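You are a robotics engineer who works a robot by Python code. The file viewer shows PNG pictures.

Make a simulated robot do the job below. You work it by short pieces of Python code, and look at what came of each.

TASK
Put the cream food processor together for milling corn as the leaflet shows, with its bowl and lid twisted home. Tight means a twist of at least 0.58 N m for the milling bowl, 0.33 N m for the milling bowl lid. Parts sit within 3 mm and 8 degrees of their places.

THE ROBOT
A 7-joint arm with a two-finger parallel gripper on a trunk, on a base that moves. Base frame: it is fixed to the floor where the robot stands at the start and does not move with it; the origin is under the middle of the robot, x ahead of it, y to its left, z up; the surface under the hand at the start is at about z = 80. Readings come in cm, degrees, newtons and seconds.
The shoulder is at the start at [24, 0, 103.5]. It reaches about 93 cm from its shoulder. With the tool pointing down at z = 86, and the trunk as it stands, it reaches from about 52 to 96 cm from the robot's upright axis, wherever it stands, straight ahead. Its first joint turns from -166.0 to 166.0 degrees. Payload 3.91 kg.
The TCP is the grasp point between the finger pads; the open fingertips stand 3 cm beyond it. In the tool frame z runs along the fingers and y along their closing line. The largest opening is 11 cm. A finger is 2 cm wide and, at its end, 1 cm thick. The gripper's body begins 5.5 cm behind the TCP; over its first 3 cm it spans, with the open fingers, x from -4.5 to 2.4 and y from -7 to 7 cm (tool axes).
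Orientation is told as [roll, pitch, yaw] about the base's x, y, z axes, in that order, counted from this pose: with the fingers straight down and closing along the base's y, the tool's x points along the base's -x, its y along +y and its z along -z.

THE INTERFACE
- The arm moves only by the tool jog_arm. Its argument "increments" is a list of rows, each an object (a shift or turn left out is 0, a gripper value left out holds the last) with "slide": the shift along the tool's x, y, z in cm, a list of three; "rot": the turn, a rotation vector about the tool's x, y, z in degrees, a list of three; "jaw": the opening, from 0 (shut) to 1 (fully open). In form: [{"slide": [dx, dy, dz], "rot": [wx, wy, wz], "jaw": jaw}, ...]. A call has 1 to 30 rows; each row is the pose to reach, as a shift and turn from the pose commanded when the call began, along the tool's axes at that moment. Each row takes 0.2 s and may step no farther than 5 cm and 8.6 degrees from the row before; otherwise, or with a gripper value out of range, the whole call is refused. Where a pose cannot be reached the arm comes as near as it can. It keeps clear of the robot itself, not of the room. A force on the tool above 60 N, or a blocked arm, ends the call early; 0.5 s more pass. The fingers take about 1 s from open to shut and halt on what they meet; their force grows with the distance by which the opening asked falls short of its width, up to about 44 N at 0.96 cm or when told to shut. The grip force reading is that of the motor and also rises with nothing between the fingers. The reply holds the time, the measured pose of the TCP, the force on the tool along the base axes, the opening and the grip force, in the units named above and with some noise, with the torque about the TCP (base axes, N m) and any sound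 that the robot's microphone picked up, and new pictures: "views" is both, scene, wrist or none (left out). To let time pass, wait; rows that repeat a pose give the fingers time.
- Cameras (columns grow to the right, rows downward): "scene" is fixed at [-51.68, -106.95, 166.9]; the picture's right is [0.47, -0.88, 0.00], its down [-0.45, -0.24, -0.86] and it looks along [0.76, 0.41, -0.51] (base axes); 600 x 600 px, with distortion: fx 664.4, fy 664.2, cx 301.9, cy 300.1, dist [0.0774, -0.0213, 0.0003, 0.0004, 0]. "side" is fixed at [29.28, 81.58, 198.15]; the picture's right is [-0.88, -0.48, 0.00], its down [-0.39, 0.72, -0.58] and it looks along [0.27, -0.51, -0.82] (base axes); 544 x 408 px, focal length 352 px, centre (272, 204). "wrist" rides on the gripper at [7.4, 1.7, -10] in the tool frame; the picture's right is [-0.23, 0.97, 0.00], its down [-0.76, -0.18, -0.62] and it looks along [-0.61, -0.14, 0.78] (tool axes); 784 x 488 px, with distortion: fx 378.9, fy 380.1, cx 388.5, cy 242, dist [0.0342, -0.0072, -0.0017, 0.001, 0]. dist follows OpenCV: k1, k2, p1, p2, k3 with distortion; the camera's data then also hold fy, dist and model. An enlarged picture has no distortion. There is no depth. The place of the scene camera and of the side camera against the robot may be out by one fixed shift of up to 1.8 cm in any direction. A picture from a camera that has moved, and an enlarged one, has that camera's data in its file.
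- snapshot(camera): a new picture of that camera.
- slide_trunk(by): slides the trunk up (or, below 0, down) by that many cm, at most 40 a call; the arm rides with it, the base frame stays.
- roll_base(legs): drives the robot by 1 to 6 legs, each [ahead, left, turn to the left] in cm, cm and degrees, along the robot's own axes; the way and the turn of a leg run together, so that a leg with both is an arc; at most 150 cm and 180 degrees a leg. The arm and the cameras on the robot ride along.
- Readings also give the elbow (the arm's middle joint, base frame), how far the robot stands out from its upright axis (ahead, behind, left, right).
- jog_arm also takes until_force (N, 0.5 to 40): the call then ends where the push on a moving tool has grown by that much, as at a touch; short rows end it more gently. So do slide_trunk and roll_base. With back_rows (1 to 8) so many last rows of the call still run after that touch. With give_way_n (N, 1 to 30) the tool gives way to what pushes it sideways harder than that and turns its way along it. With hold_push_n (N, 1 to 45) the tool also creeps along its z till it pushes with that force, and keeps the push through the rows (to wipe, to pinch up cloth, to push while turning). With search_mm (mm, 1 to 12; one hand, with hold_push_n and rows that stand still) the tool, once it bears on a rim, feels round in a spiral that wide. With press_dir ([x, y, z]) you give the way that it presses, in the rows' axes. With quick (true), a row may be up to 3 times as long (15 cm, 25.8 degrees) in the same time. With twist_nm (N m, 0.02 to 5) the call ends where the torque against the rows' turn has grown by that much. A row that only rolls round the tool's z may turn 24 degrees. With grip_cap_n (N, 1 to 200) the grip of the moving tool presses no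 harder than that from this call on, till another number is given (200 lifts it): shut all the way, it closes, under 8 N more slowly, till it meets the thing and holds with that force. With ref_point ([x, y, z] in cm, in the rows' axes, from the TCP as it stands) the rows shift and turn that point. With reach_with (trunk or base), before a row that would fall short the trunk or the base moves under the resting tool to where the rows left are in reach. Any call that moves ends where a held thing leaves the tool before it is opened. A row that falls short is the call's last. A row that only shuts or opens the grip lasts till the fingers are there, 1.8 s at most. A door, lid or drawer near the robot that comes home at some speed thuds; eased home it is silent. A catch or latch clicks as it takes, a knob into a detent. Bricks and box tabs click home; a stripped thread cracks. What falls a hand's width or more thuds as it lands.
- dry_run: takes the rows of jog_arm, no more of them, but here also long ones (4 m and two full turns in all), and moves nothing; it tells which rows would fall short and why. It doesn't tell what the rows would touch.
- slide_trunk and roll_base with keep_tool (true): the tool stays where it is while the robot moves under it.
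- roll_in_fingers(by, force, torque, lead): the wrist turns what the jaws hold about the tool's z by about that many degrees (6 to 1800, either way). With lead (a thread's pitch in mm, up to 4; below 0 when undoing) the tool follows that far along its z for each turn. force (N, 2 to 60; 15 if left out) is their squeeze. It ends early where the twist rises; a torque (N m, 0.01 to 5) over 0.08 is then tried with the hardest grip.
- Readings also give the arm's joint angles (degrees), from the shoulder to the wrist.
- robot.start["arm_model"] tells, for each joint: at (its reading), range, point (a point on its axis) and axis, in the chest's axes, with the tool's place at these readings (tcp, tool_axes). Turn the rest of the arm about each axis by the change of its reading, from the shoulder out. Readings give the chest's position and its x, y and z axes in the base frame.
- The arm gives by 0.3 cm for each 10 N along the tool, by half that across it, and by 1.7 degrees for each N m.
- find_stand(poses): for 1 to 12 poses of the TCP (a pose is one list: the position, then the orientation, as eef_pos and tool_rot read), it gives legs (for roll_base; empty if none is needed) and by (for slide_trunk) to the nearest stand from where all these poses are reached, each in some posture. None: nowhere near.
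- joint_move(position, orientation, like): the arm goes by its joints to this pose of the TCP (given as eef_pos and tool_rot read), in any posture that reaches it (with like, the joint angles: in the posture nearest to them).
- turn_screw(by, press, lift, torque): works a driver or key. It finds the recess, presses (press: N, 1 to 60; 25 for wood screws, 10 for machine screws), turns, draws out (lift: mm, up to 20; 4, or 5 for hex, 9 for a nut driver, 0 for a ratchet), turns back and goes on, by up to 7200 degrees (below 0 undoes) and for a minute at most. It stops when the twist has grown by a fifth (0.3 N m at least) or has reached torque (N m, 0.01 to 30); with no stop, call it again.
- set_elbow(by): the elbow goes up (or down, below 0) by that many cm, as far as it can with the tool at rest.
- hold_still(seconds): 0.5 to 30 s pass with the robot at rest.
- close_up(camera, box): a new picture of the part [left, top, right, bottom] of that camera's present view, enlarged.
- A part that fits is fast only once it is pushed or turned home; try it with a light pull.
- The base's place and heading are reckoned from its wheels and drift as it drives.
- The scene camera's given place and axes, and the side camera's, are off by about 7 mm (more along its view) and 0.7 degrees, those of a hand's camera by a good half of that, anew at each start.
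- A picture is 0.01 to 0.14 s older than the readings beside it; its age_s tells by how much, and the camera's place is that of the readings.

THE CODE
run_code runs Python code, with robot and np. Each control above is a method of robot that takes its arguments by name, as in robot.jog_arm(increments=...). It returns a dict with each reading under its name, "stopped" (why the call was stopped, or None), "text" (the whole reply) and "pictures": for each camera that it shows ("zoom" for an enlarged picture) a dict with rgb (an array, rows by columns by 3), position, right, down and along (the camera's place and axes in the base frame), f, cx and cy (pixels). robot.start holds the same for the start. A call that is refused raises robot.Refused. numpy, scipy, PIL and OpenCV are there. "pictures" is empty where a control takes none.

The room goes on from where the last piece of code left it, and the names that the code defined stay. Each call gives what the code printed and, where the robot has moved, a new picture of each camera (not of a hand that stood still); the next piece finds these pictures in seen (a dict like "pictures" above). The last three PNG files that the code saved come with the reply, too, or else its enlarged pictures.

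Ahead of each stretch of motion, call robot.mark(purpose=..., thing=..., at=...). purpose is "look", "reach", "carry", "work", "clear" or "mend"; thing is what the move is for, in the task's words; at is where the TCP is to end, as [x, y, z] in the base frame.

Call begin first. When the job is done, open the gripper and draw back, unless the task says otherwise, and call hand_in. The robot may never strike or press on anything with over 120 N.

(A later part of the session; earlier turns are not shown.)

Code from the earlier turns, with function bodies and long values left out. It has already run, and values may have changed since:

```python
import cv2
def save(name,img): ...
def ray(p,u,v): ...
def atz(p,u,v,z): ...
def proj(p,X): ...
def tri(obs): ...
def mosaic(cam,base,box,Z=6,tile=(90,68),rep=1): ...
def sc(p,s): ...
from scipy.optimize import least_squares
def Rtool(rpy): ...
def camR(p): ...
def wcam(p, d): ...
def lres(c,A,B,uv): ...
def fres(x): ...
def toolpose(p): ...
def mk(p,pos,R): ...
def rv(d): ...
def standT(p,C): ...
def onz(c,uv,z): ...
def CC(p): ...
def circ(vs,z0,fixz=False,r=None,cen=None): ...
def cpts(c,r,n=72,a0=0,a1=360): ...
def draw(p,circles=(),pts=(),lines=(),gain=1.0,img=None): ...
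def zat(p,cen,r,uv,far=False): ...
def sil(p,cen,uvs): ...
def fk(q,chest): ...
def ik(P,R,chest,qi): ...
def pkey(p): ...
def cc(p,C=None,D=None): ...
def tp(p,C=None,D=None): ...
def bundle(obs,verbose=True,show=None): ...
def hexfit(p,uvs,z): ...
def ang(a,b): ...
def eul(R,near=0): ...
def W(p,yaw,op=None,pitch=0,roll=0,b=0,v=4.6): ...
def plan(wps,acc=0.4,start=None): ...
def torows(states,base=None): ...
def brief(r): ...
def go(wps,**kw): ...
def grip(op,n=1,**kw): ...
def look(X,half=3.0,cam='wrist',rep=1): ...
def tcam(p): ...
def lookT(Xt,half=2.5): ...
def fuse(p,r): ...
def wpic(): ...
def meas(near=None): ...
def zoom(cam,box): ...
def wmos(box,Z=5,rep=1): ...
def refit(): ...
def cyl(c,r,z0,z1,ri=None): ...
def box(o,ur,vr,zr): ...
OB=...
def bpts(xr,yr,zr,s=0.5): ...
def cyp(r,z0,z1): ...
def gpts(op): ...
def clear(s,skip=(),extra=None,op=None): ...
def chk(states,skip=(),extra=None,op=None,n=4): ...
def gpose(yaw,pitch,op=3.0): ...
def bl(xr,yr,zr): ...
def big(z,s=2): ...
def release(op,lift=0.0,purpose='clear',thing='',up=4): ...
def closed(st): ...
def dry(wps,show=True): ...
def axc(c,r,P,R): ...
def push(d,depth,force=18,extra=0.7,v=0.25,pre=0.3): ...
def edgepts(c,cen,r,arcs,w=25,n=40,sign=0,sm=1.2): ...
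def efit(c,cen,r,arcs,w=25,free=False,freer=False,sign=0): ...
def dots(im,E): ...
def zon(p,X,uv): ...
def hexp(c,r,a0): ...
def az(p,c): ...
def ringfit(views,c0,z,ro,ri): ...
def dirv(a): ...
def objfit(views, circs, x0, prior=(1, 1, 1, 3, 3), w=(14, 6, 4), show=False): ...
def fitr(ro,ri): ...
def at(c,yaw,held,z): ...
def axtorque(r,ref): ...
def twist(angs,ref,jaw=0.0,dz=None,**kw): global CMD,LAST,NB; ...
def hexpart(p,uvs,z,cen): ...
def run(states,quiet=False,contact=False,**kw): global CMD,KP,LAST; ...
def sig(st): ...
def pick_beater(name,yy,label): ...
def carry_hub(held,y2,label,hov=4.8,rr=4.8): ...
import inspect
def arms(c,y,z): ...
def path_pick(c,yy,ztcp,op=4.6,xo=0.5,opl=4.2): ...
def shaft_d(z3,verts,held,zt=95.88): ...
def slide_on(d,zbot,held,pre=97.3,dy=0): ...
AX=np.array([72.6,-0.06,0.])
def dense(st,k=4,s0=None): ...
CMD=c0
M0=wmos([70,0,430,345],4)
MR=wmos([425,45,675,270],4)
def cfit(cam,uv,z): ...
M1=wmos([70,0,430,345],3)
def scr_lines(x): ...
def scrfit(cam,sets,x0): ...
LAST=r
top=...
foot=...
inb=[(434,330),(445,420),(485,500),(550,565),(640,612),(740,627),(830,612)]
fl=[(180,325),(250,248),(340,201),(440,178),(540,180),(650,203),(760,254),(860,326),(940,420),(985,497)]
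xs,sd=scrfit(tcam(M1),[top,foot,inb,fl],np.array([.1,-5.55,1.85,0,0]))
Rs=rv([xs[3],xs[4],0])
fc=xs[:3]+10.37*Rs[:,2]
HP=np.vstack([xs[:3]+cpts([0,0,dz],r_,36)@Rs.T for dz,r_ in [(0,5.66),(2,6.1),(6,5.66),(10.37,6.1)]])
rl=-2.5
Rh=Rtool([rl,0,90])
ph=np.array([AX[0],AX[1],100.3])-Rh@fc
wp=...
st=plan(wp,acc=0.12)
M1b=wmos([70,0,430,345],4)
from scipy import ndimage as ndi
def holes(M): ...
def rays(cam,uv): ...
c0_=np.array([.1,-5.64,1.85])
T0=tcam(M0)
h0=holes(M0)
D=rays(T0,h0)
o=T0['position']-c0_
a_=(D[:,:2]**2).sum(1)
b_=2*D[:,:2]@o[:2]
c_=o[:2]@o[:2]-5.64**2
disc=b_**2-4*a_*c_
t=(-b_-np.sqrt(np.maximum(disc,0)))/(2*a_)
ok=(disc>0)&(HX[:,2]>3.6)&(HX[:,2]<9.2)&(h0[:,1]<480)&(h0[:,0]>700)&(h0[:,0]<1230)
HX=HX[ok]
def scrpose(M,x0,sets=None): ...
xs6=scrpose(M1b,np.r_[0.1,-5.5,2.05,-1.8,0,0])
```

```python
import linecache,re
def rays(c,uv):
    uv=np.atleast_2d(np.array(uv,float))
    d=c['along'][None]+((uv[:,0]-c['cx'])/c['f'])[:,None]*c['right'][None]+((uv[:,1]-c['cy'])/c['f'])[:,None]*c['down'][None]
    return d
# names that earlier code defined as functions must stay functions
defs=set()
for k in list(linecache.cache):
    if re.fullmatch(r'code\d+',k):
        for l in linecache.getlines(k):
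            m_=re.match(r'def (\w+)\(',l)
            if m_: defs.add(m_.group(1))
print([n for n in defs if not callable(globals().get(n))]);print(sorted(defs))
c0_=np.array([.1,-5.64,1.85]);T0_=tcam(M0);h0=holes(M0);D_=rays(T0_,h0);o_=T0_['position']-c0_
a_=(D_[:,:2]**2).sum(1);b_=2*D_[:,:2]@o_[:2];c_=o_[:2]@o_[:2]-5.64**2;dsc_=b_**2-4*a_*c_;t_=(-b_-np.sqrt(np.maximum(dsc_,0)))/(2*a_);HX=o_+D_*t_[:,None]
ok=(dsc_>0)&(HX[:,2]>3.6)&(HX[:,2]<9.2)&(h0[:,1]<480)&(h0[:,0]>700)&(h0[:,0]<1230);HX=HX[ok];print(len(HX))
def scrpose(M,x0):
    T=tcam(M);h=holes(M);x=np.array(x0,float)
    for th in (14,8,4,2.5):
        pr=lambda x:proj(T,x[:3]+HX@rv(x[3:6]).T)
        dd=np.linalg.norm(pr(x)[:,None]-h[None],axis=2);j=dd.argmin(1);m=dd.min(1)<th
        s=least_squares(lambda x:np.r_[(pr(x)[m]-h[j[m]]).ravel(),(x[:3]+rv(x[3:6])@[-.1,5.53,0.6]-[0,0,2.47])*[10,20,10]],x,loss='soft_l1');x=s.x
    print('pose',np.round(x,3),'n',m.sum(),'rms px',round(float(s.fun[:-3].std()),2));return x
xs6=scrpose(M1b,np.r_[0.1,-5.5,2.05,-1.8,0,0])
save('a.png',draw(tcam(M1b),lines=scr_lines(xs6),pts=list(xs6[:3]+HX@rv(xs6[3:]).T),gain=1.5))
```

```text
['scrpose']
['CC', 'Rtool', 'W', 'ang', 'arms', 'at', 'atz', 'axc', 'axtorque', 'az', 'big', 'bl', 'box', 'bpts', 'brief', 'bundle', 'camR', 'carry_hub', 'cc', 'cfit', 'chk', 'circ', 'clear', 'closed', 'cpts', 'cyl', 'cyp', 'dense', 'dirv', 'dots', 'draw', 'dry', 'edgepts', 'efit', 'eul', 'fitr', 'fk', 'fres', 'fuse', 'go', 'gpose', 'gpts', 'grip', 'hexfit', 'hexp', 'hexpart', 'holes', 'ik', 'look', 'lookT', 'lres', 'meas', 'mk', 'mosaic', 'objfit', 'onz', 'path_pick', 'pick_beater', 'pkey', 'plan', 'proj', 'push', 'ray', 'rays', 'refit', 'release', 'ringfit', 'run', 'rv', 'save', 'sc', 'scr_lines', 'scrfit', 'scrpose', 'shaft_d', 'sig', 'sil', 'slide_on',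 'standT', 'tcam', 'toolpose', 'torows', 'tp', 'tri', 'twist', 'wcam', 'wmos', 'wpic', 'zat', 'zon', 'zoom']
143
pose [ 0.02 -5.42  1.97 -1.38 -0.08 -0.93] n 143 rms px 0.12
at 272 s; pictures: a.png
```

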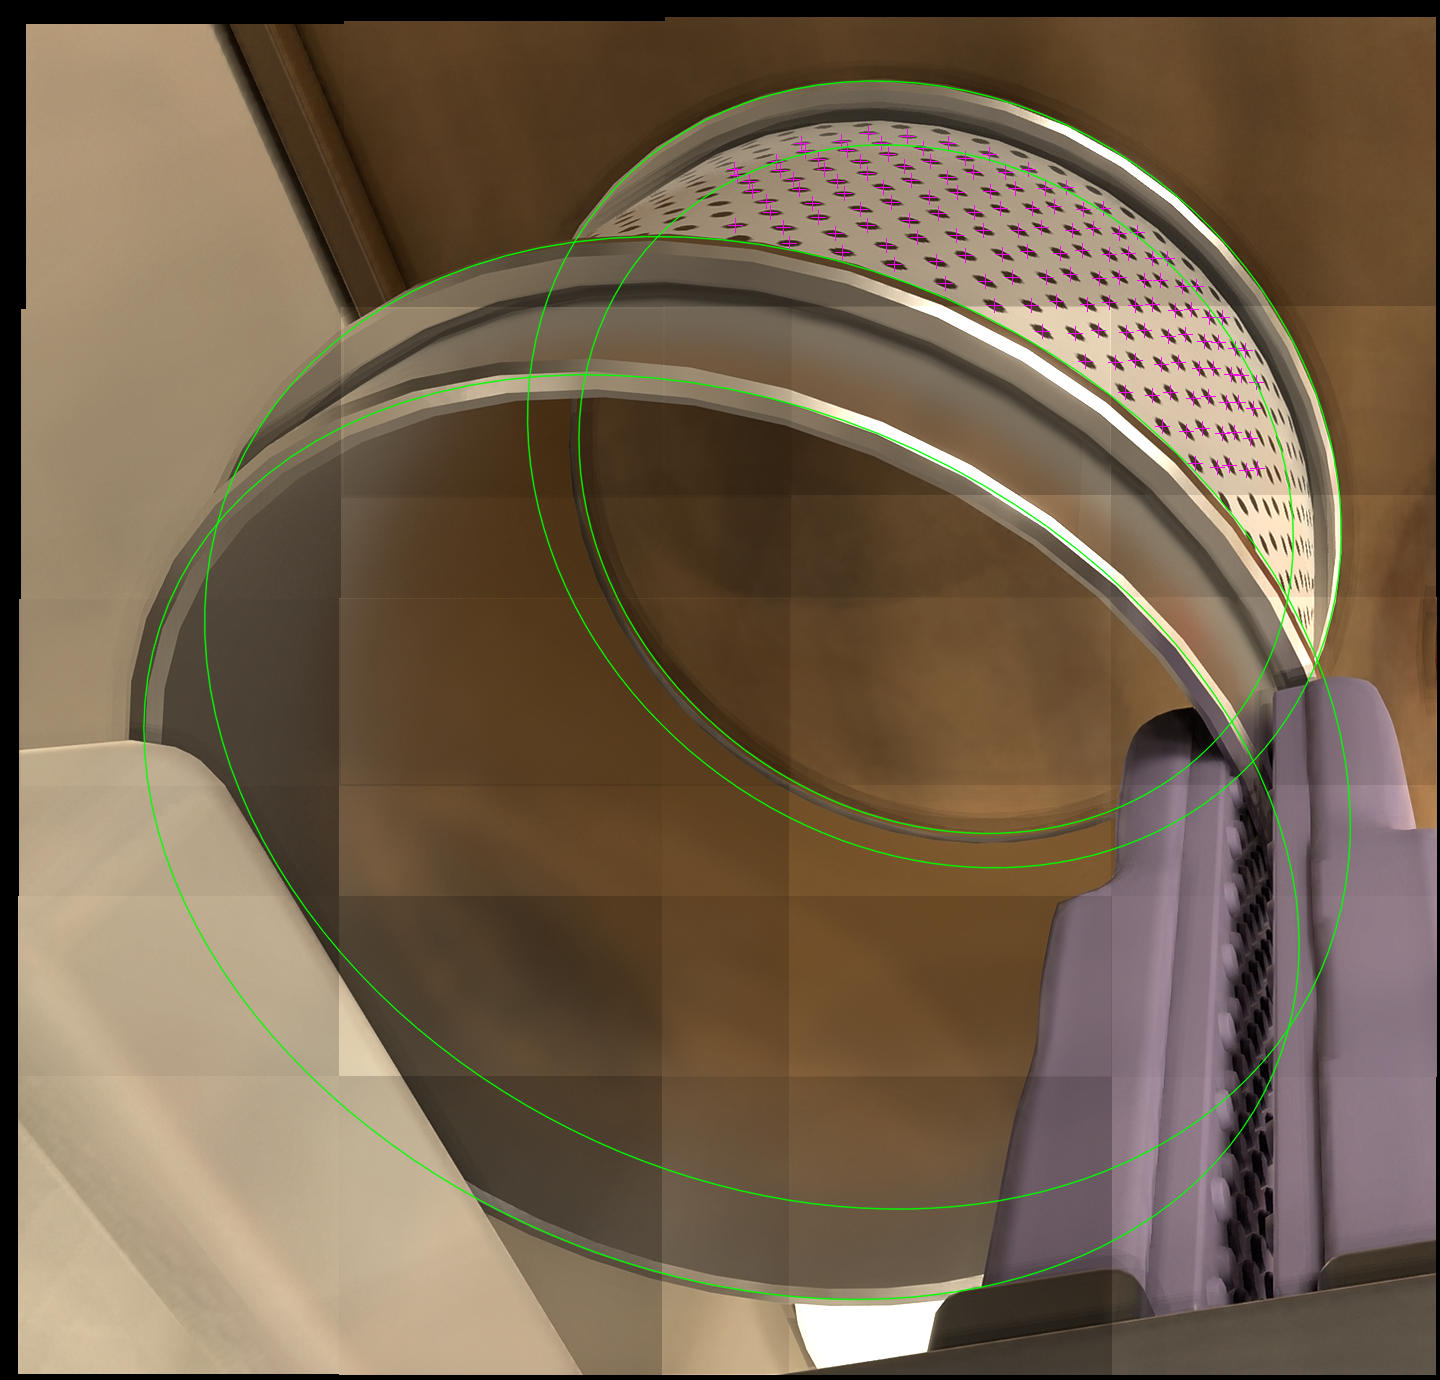

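```python
Rs=rv(xs6[3:]);fc=xs6[:3]+10.37*Rs[:,2]
HP=np.vstack([xs6[:3]+cpts([0,0,dz],r_,36)@Rs.T for dz,r_ in [(0,5.66),(2,6.1),(6,5.66),(10.37,6.1)]])
rl=-1.6;Rh=Rtool([rl,0,90]);print('axis in world',Rh@Rs[:,2])
ph=np.array([AX[0],AX[1],100.5])-Rh@fc;print(ph)
wp=[W(CMD[:3]+[-6.1,0.5,0.8],90,roll=-1,b=1.5,v=1.6),W([66.3,-60,108],90,roll=rl,b=7,v=2.6),W([ph[0],-28,ph[2]+0.8],90,roll=rl,b=10,v=3.6),W(ph,90,roll=rl,v=3.6)]
st=dry(plan(wp,acc=0.12));chk(dense(st),n=6,op=0.3,extra=HP)
robot.mark(purpose='carry',thing='perforated screen',at=list(ph-[0,0,11]))
r=run(st)
M2=wmos([70,0,430,345],4)
xs7=scrpose(M2,xs6)
save('a.png',draw(M2,lines=[cpts(AX+[0,0,98.2],6.25),cpts(AX+[0,0,98.2],6.49),cpts(AX+[0,0,97.7],.84),cpts(AX+[0,0,97.25],1.39)],gain=1.1))
```

```text
axis in world [ 0.  0. -1.]
[ 67.09  -0.05 112.69]
30 every row is in reach
clearance [('sill', (1.28, 10)), ('rring', (1.39, 7)), ('trayback', (2.11, 0)), ('floor', (2.13, 0)), ('bowl', (2.28, 120)), ('wall', (2.33, 0))]
time: 278.3 | eef_pos: [67.24, -0.08, 112.61] | tool_rot: [-1.5, 0.0, 90.1] | ft_force: [-0.1, 0.6, -8.7] | moment: [-0.03, 0.53, -0.02] | opening: 0.3 | grip_force: 44.1 | joint angles: [-78.0, 105.1, 75.6, 79.3, 77.4, 105.0, 84.8] | elbow: [32.2, -0.16, 122.27] | joints allow a turn about the tool's z of: [80.0, -150.0]
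   rows 30 meas [ 67.23  -0.08 112.62  -1.46   0.02  90.1 ] meas-cmd [ 0.14 -0.03 -0.07  0.14  0.02  0.1 ]
pose [ 0.03 -5.42  1.99 -1.64 -0.11 -0.89] n 104 rms px 0.26
at 278 s; pictures: scene, wrist, side, a.png
```

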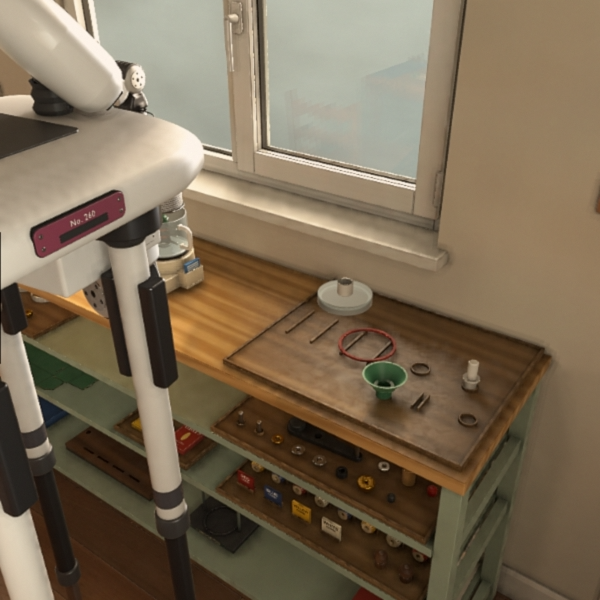

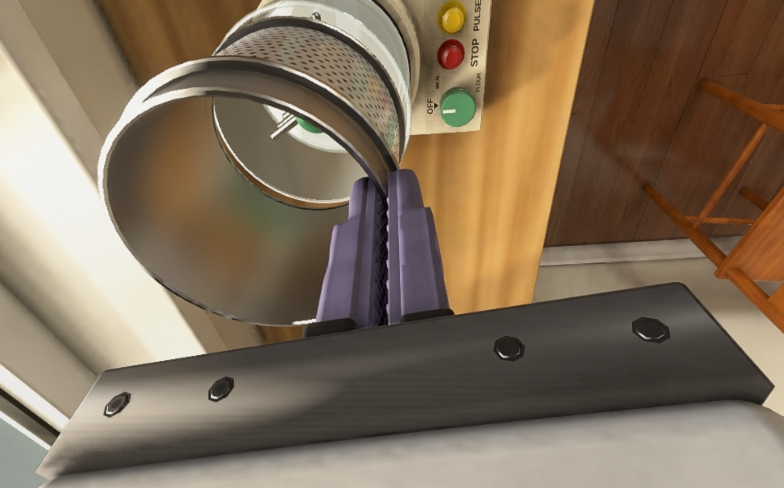

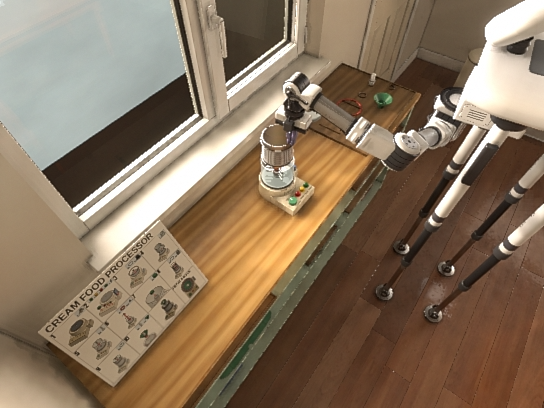

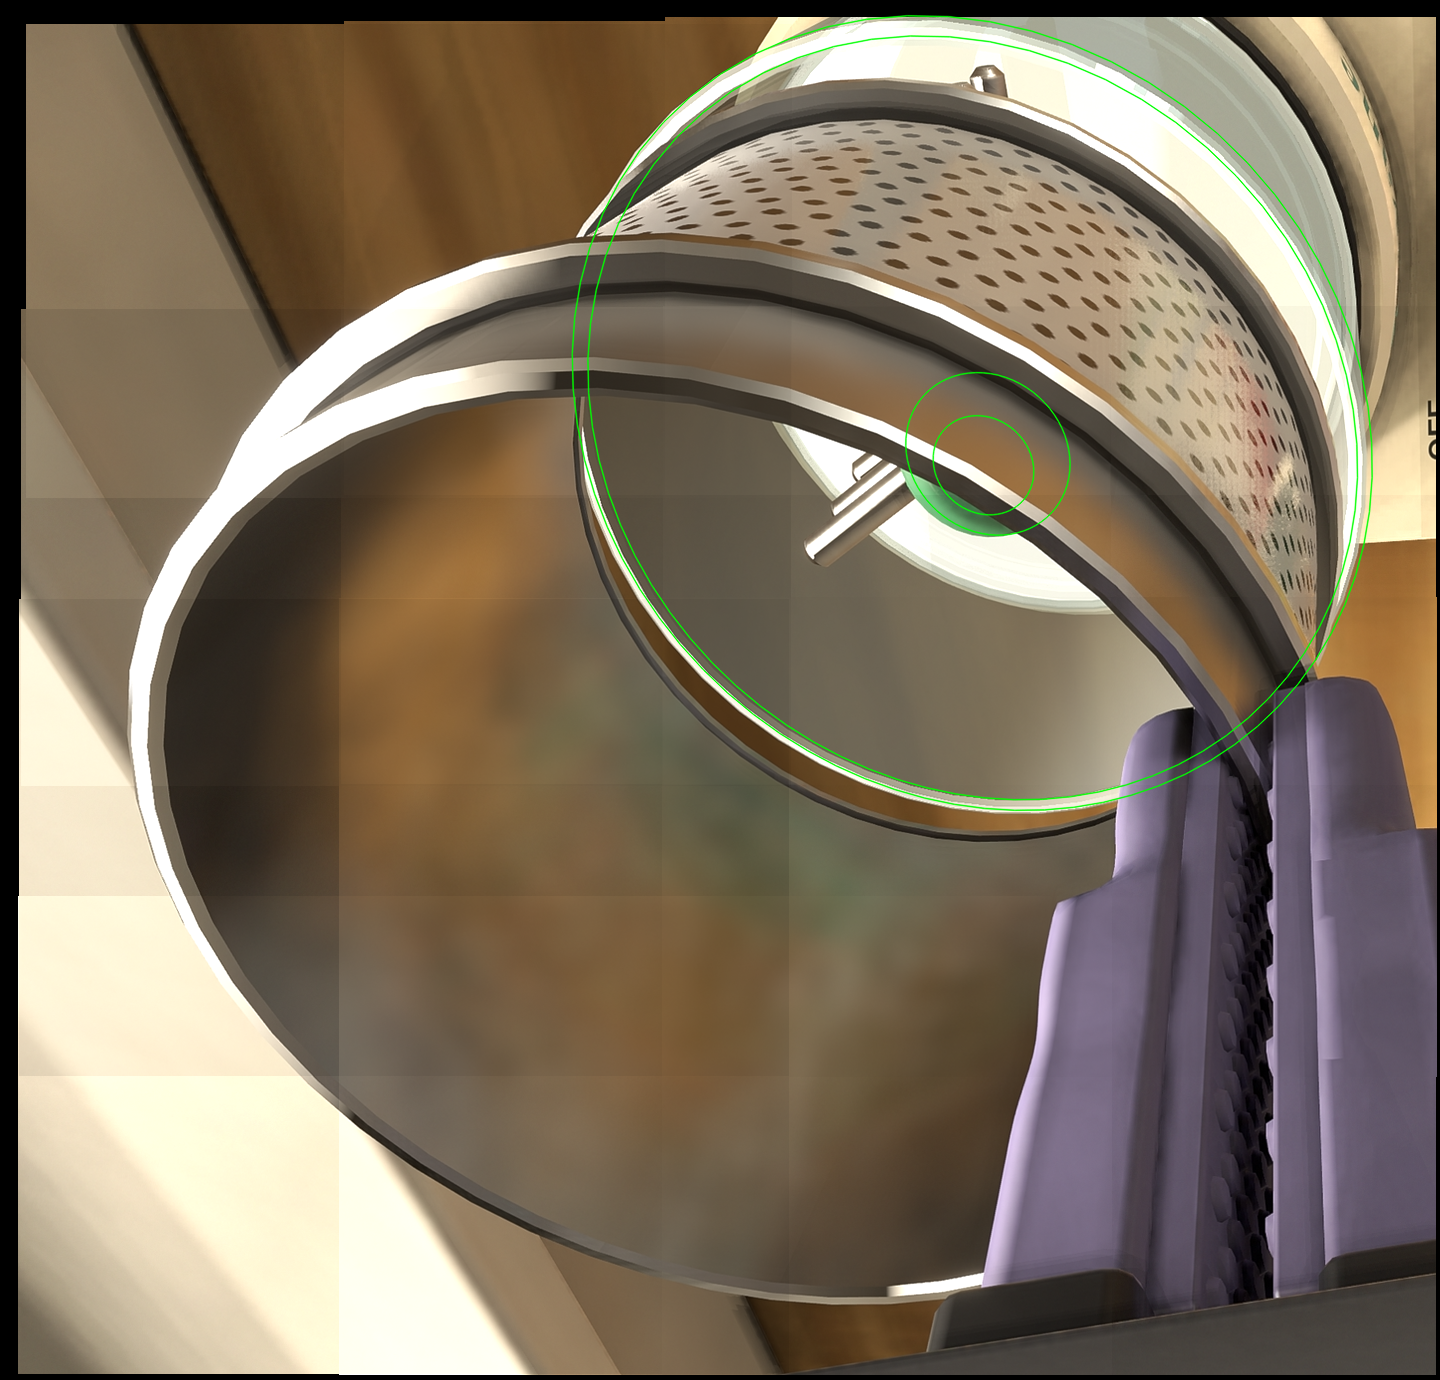

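```python
P,R=tp(M2);C2=cc(M2)
rim=[(585,225),(640,148),(715,83),(795,37),(1352,340),(1368,440),(1365,545),(1338,625),(590,500),(630,610),(700,693),(800,762),(900,800),(1000,814),(1100,805)]
for z_ in (98.0,98.2,98.4): print(z_,cfit(C2,rim,z_))
Rs=rv(xs7[3:]);fc=xs7[:3]+10.37*Rs[:,2];print('foot',P+R@fc,'top',P+R@xs7[:3],'axis',R@Rs[:,2],CMD)
zs=big(look([AX[0],AX[1],100],8,'side',rep=3),1.6)
ft=P+R@fc
save('a.png',draw(zs,lines=[cpts(AX+[0,0,98.2],6.49),cpts(ft+[0,0,.15],6.1)],gain=1.0))
zs=big(look([AX[0],AX[1],98],8,'scene',rep=3),1.6)
save('b.png',draw(zs,lines=[cpts(AX+[0,0,98.2],6.49),cpts(ft+[0,0,.15],6.1)],gain=1.0))
```

```text
98.0 (array([72.81,  0.1 ,  6.63]), 0.086)
98.2 (array([72.75,  0.04,  6.58]), 0.085)
98.4 (array([72.69, -0.03,  6.52]), 0.084)
foot [ 72.67  -0.08 100.39] top [ 72.7   -0.1  110.76] axis [-0.  0. -1.] [ 67.09  -0.05 112.69  -1.6    0.    90.     0.  ]
at 278 s; pictures: a.png, b.png
```

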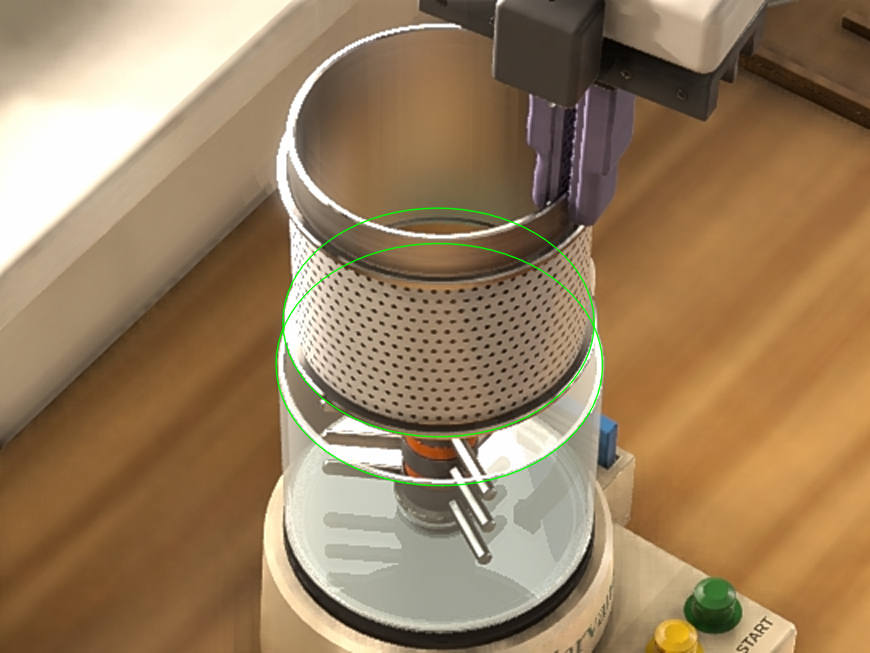

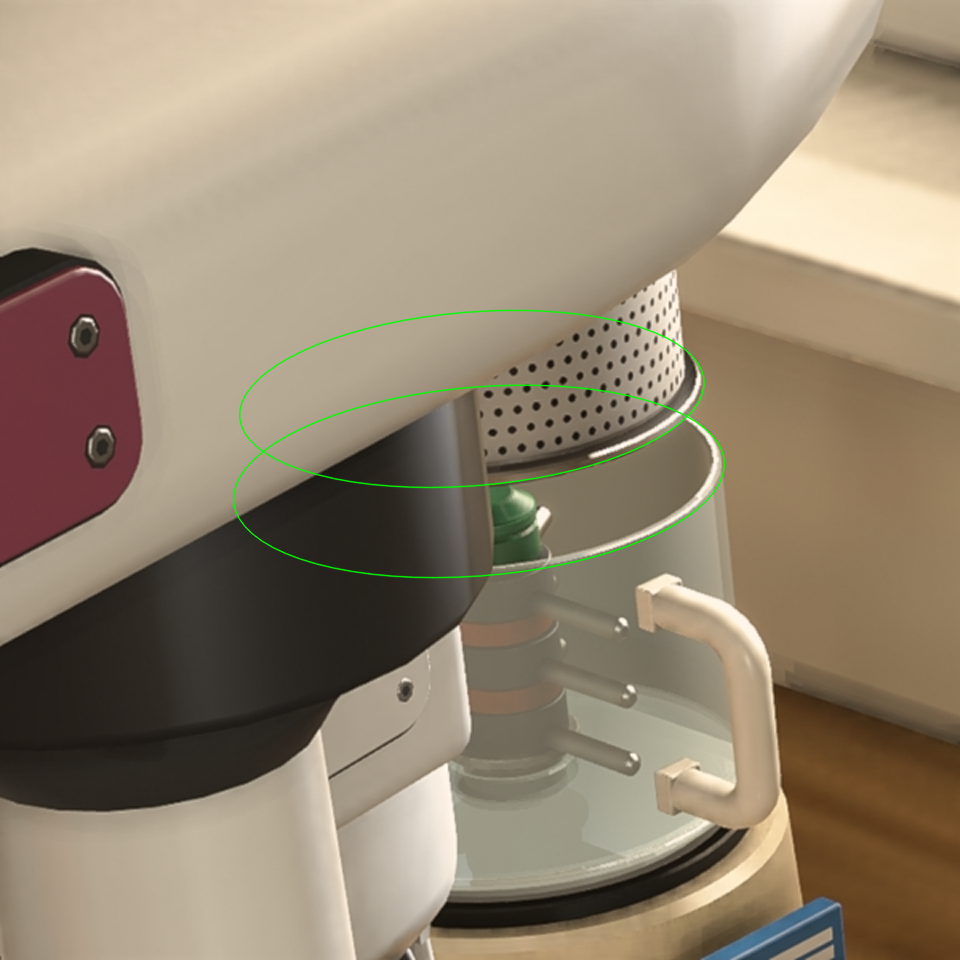

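```python
M3=wmos([195,0,425,225],6)
C3=cc(M3)
im=draw(M3,circles=[[AX[0],AX[1],98.2,6.49],[AX[0],AX[1],98.2,6.25]],gain=0.9)
save('a.png',im)
```

```text
at 278 s; pictures: a.png
```

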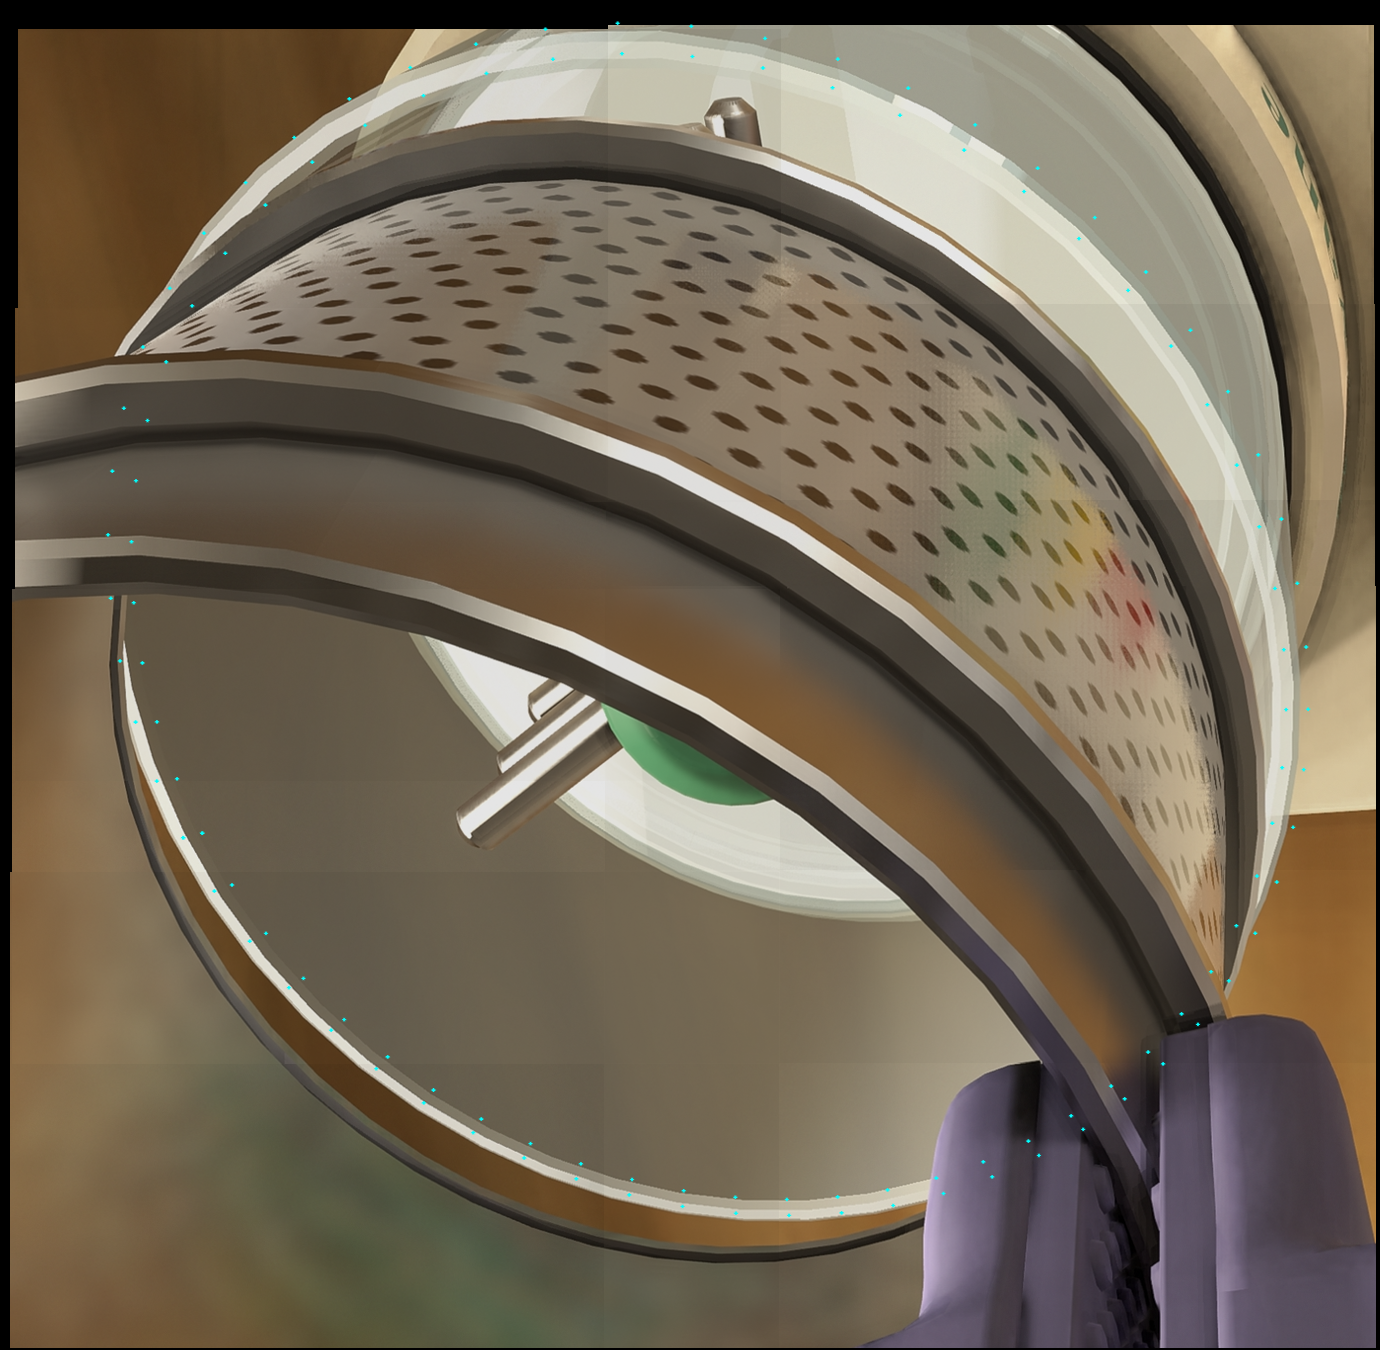

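```python
rim=[(215,228),(300,148),(400,88),(520,52),(640,46),(780,62),(910,106),(1040,190),(1150,298),(1225,420),(1275,580),(1287,720),(1267,860),(135,730),(200,860),(300,1000),(420,1100),(560,1172),(700,1209),(800,1214),(900,1198)]
for z_ in (98.0,98.2,98.4): print(z_,cfit(C3,rim,z_))
bc,_=cfit(C3,rim,98.2);d=bc[:2]-ft[:2];print('d',d)
assert np.linalg.norm(d)<0.25
p=CMD[:3]+[d[0],d[1],0];dz=lambda z_: p+[0,0,z_-ft[2]]
wp=[W(dz(99.0),90,roll=rl,b=0.3,v=0.6),W(dz(97.3),90,roll=rl,v=0.3),W(dz(90.3),90,roll=rl,v=0.5),W(dz(88.9),90,roll=rl,v=0.25)]
st=dry(wp);print(len(st))
```

```text
98.0 (array([72.75,  0.03,  6.45]), 0.032)
98.2 (array([72.69, -0.03,  6.4 ]), 0.032)
98.4 (array([72.63, -0.09,  6.35]), 0.031)
d [0.02 0.05]
28 every row is in reach
28
at 278 s; pictures: scene, wrist, side
```

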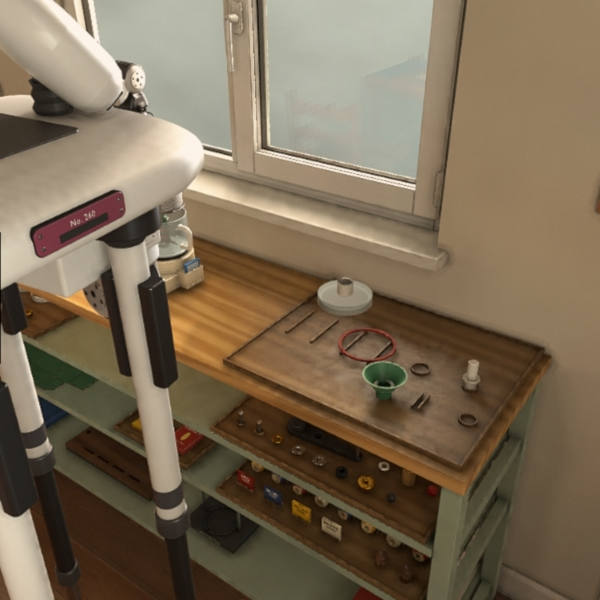

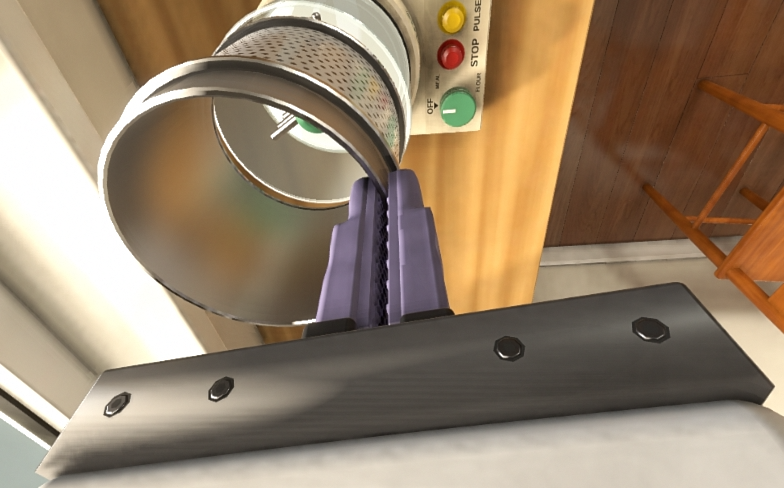

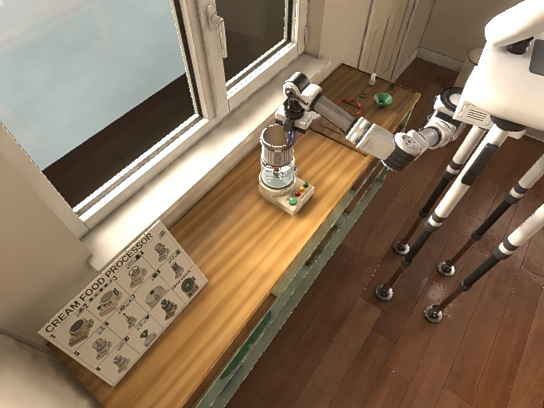

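```python
robot.mark(purpose='carry',thing='perforated screen',at=list(dz(89.3)))
r=run(st,until_force=7,contact=True)
P,R=tp(wpic());print('foot',P+R@fc)
zs=big(look([AX[0],AX[1],95],8,'scene',rep=3),1.6);save('a.png',draw(zs,gain=1.1))
zs=big(look([AX[0],AX[1],95],8,'side',rep=3),1.6);save('b.png',draw(zs,gain=1.0))
```

```text
time: 284.8 | eef_pos: [67.2, -0.05, 101.5] | tool_rot: [-1.5, 0.0, 90.1] | ft_force: [-0.3, 0.0, -6.6] | moment: [0.01, 0.41, 0.0] | opening: 0.27 | grip_force: 44.0 | joint angles: [-80.7, 96.7, 82.3, 87.4, 83.9, 96.4, 82.3] | elbow: [30.7, 1.23, 116.86] | joints allow a turn about the tool's z of: [90.0, -250.0] | stopped in row 28: the force on the tool changed by as much as was asked; the commanded pose now lies on the row's line, as far along as the tool got
   rows 28 meas [ 67.2   -0.05 101.51  -1.5   -0.04  90.13] meas-cmd [ 0.09 -0.04  0.32  0.1  -0.04  0.13]
foot [72.65 -0.03 89.29]
at 285 s; pictures: scene, wrist, side, a.png, b.png
```

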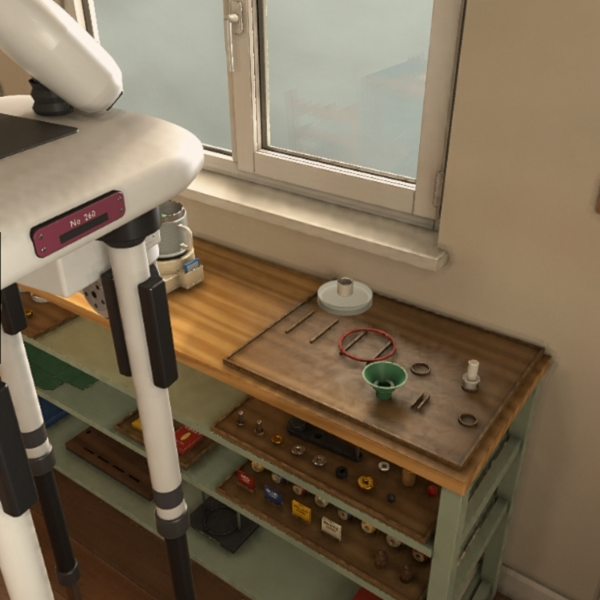

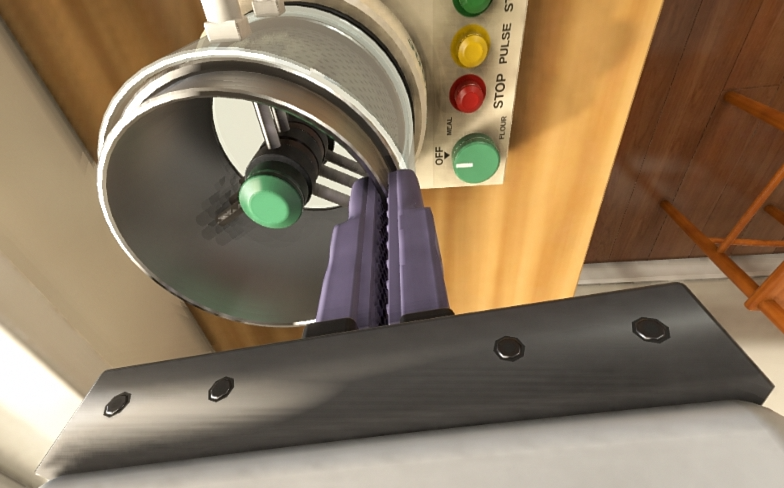

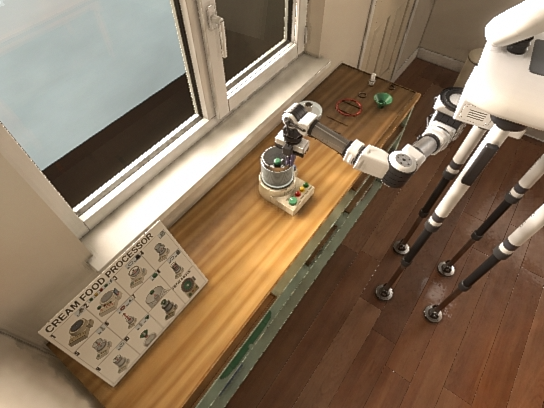

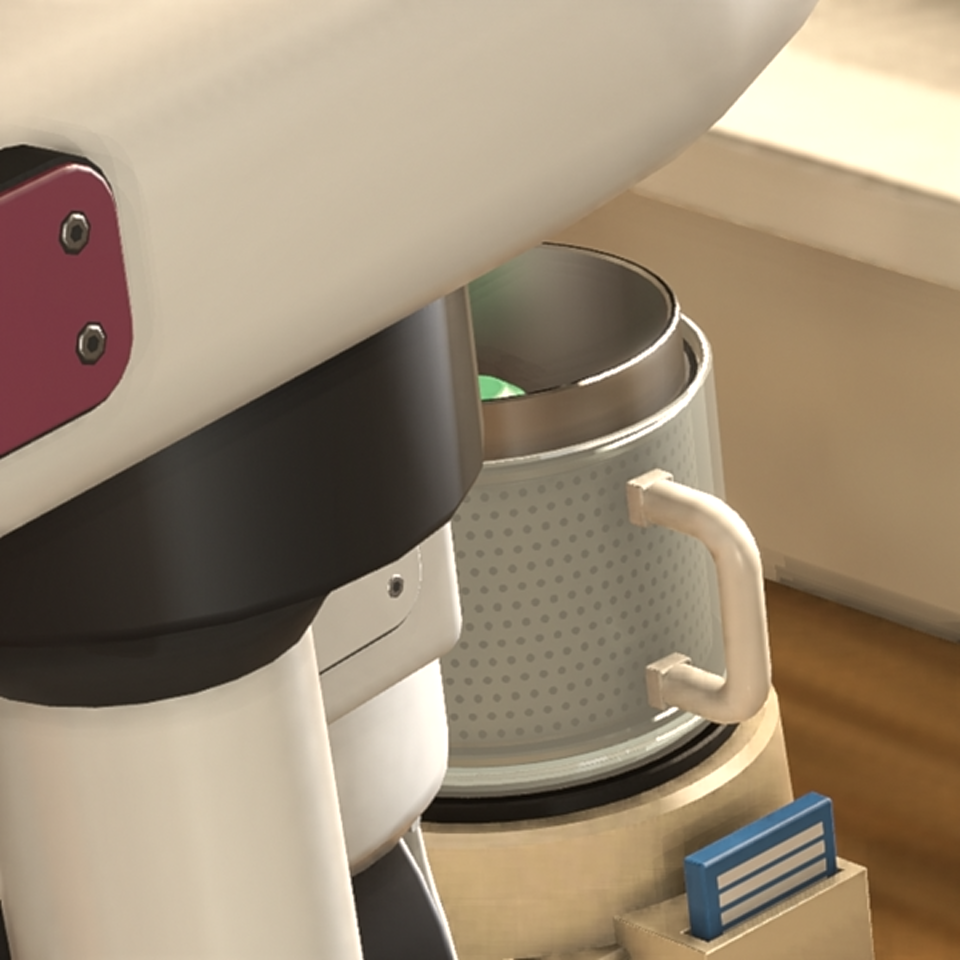

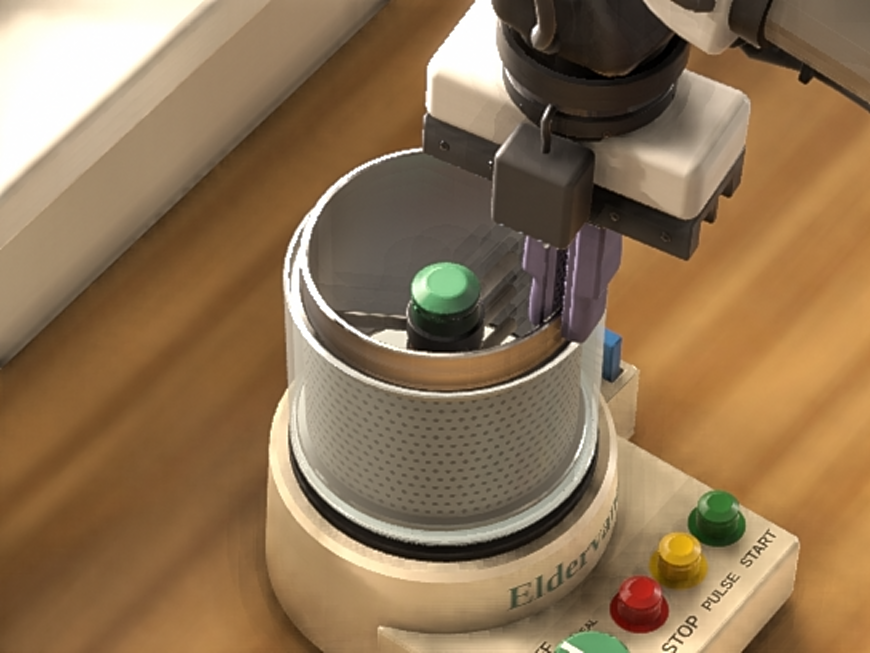

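```python
CR=cc(MR)
print(cfit(CR,[(909,350),(903,450),(868,540),(790,650),(700,730),(600,790),(480,832),(370,842),(270,835),(210,812)],81.98))
print(cfit(CR,[(85,505),(110,410),(165,325),(250,245),(370,170),(470,138),(560,127),(660,139),(750,180),(810,240),(845,310)],81.98))
print(onz(CR,[(75,312),(895,232),(180,700),(725,640)],81.5))
CMD[2]=101.47
OB['screen']=cyl(AX,5.66,89.3,99.7,ri=5.3)
release(2.0,0.0,thing='perforated screen',up=5)
r=LAST;print(brief(r),meas(),CMD)
M4=wmos([70,0,430,345],4)
save('a.png',draw(M4,circles=[[AX[0],AX[1],98.2,6.49],[AX[0],AX[1],99.65,5.48]],gain=1.0))
```

```text
(array([ 64.68, -61.76,   6.52]), 0.027)
(array([ 64.7 , -61.85,   5.8 ]), 0.022)
[[ 69.96 -66.29  81.5 ]
 [ 58.58 -64.82  81.5 ]
 [ 69.14 -59.05  81.5 ]
 [ 60.09 -58.21  81.5 ]]
time: 286.4 | eef_pos: [67.05, 0.04, 101.47] | tool_rot: [-1.5, 0.0, 90.1] | ft_force: [-0.3, -0.5, -0.3] | mean force: [0.17, -0.15, -1.17] | moment: [0.06, 0.0, 0.02] | opening: 2.01 | grip_force: 0.1 | joint angles: [-80.7, 96.5, 82.4, 87.3, 84.0, 96.4, 82.4] | elbow: [30.63, 1.12, 116.53] | joints allow a turn about the tool's z of: [90.0, -250.0] [ 67.05   0.07 101.48  -1.47  -0.01  90.14] [ 67.2   -0.05 101.47  -1.6    0.    90.     2.  ]
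at 286 s; pictures: scene, wrist, side, a.png
```

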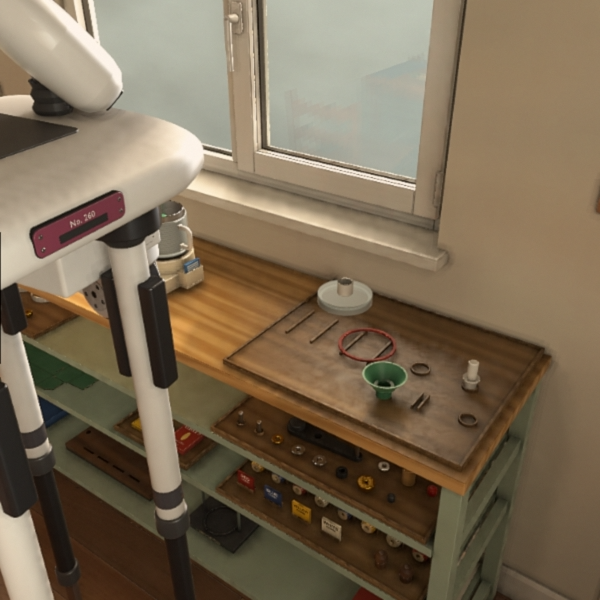

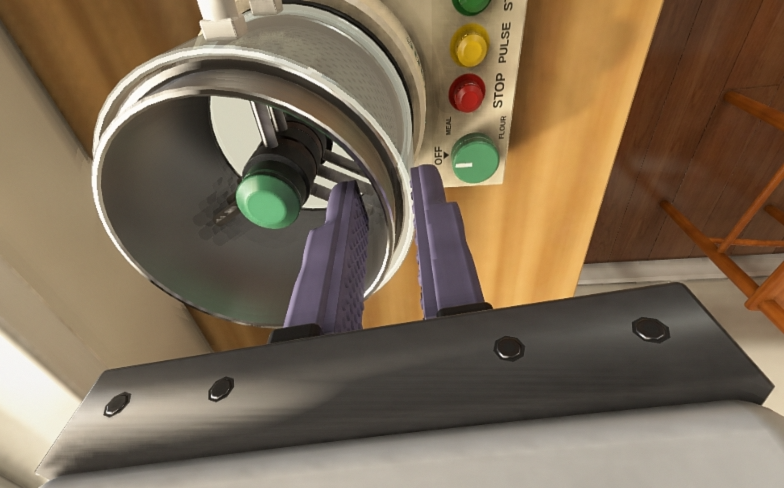

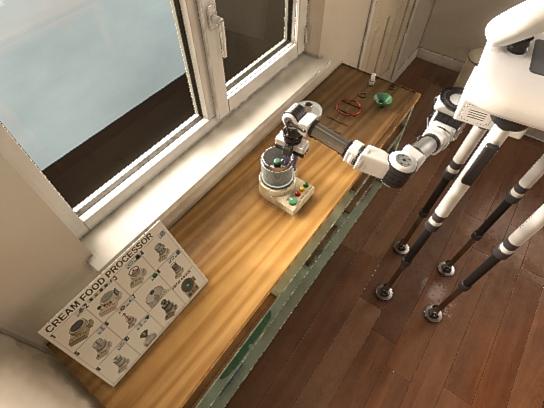

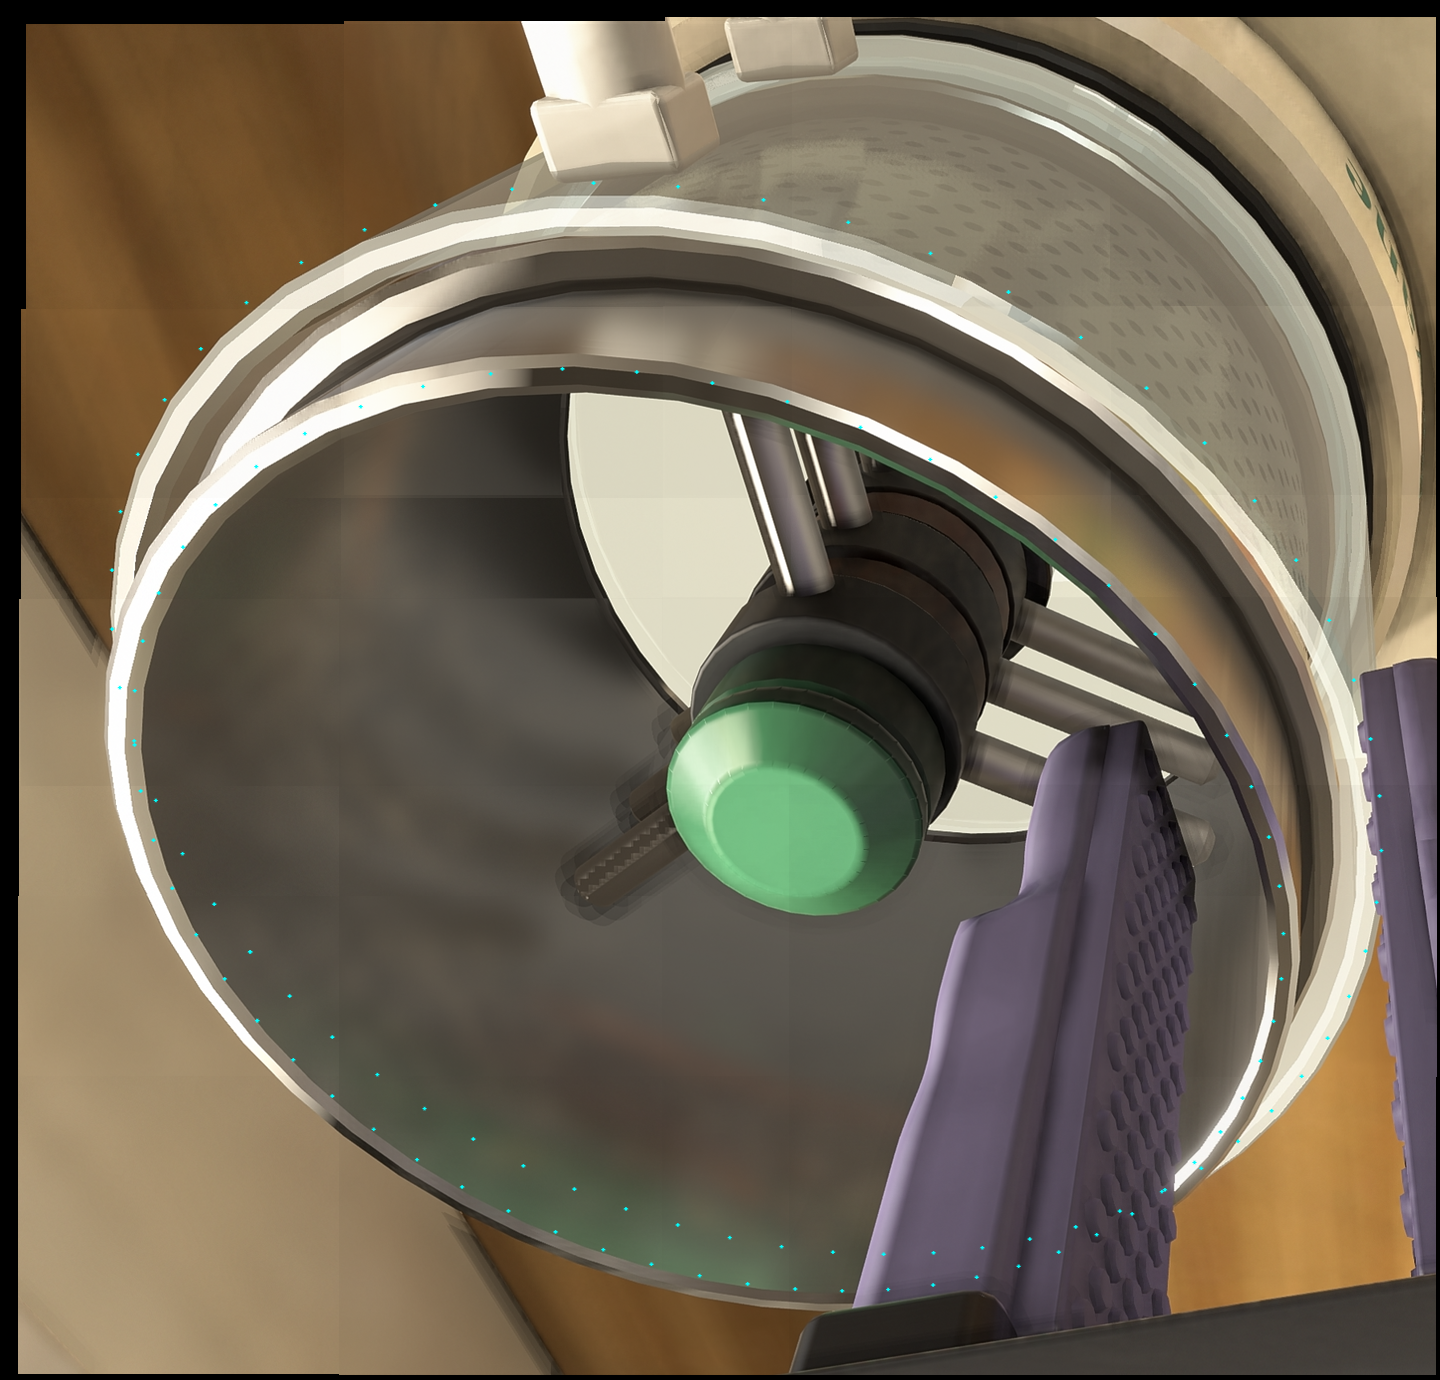

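```python
cr=np.array([64.69,-61.8,82.02]);CMD[:2]=[67.12,0.0]
pg_=np.r_[cr[:2]+6.15*dirv(180)[:2],84.58]
wp=[W([CMD[0],CMD[1],106],90,roll=-1,b=2.0),W([60,-46,102],90,2.4,b=12),W(pg_+[0,0,8],90,2.4,b=4),W(pg_+[0,0,2.0],90,2.4,v=2.2)]
st=dry(wp);chk(dense(st)[8:],n=6);print(sig(st))
robot.mark(purpose='reach',thing='red ring',at=list(pg_))
r=run(st);print(CMD)
MR2=wmos([130,10,430,300],4)
save('a.png',draw(MR2,circles=[[*cr[:2],81.98,6.52],[*cr[:2],81.98,5.8]],gain=1.3))
```

```text
20 every row is in reach
clearance [('rring', (1.67, 72)), ('floor', (2.86, 72)), ('screen', (2.89, 4)), ('bowl', (4.3, 5)), ('hop', (5.2, 72)), ('shaft', (5.44, 0))]
[0.14 0.13 0.14 0.04 0.06 0.04]
time: 291.0 | eef_pos: [58.5, -61.72, 86.57] | tool_rot: [0.2, 0.0, 89.8] | ft_force: [-0.7, -0.7, 0.1] | moment: [0.03, 0.01, 0.02] | opening: 2.38 | grip_force: 0.1 | joint angles: [-16.6, 96.0, 101.8, 110.2, 88.2, 76.9, -2.7] | elbow: [56.87, -26.35, 115.17] | joints allow a turn about the tool's z of: [170.0, -170.0]
   rows 20 meas [ 58.51 -61.7   86.57   0.2    0.01  89.83] meas-cmd [-0.03  0.1  -0.01  0.2   0.01 -0.17]
[ 58.52 -61.73  86.57   0.02  -0.    89.99   2.4 ]
at 291 s; pictures: scene, wrist, side, a.png
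```

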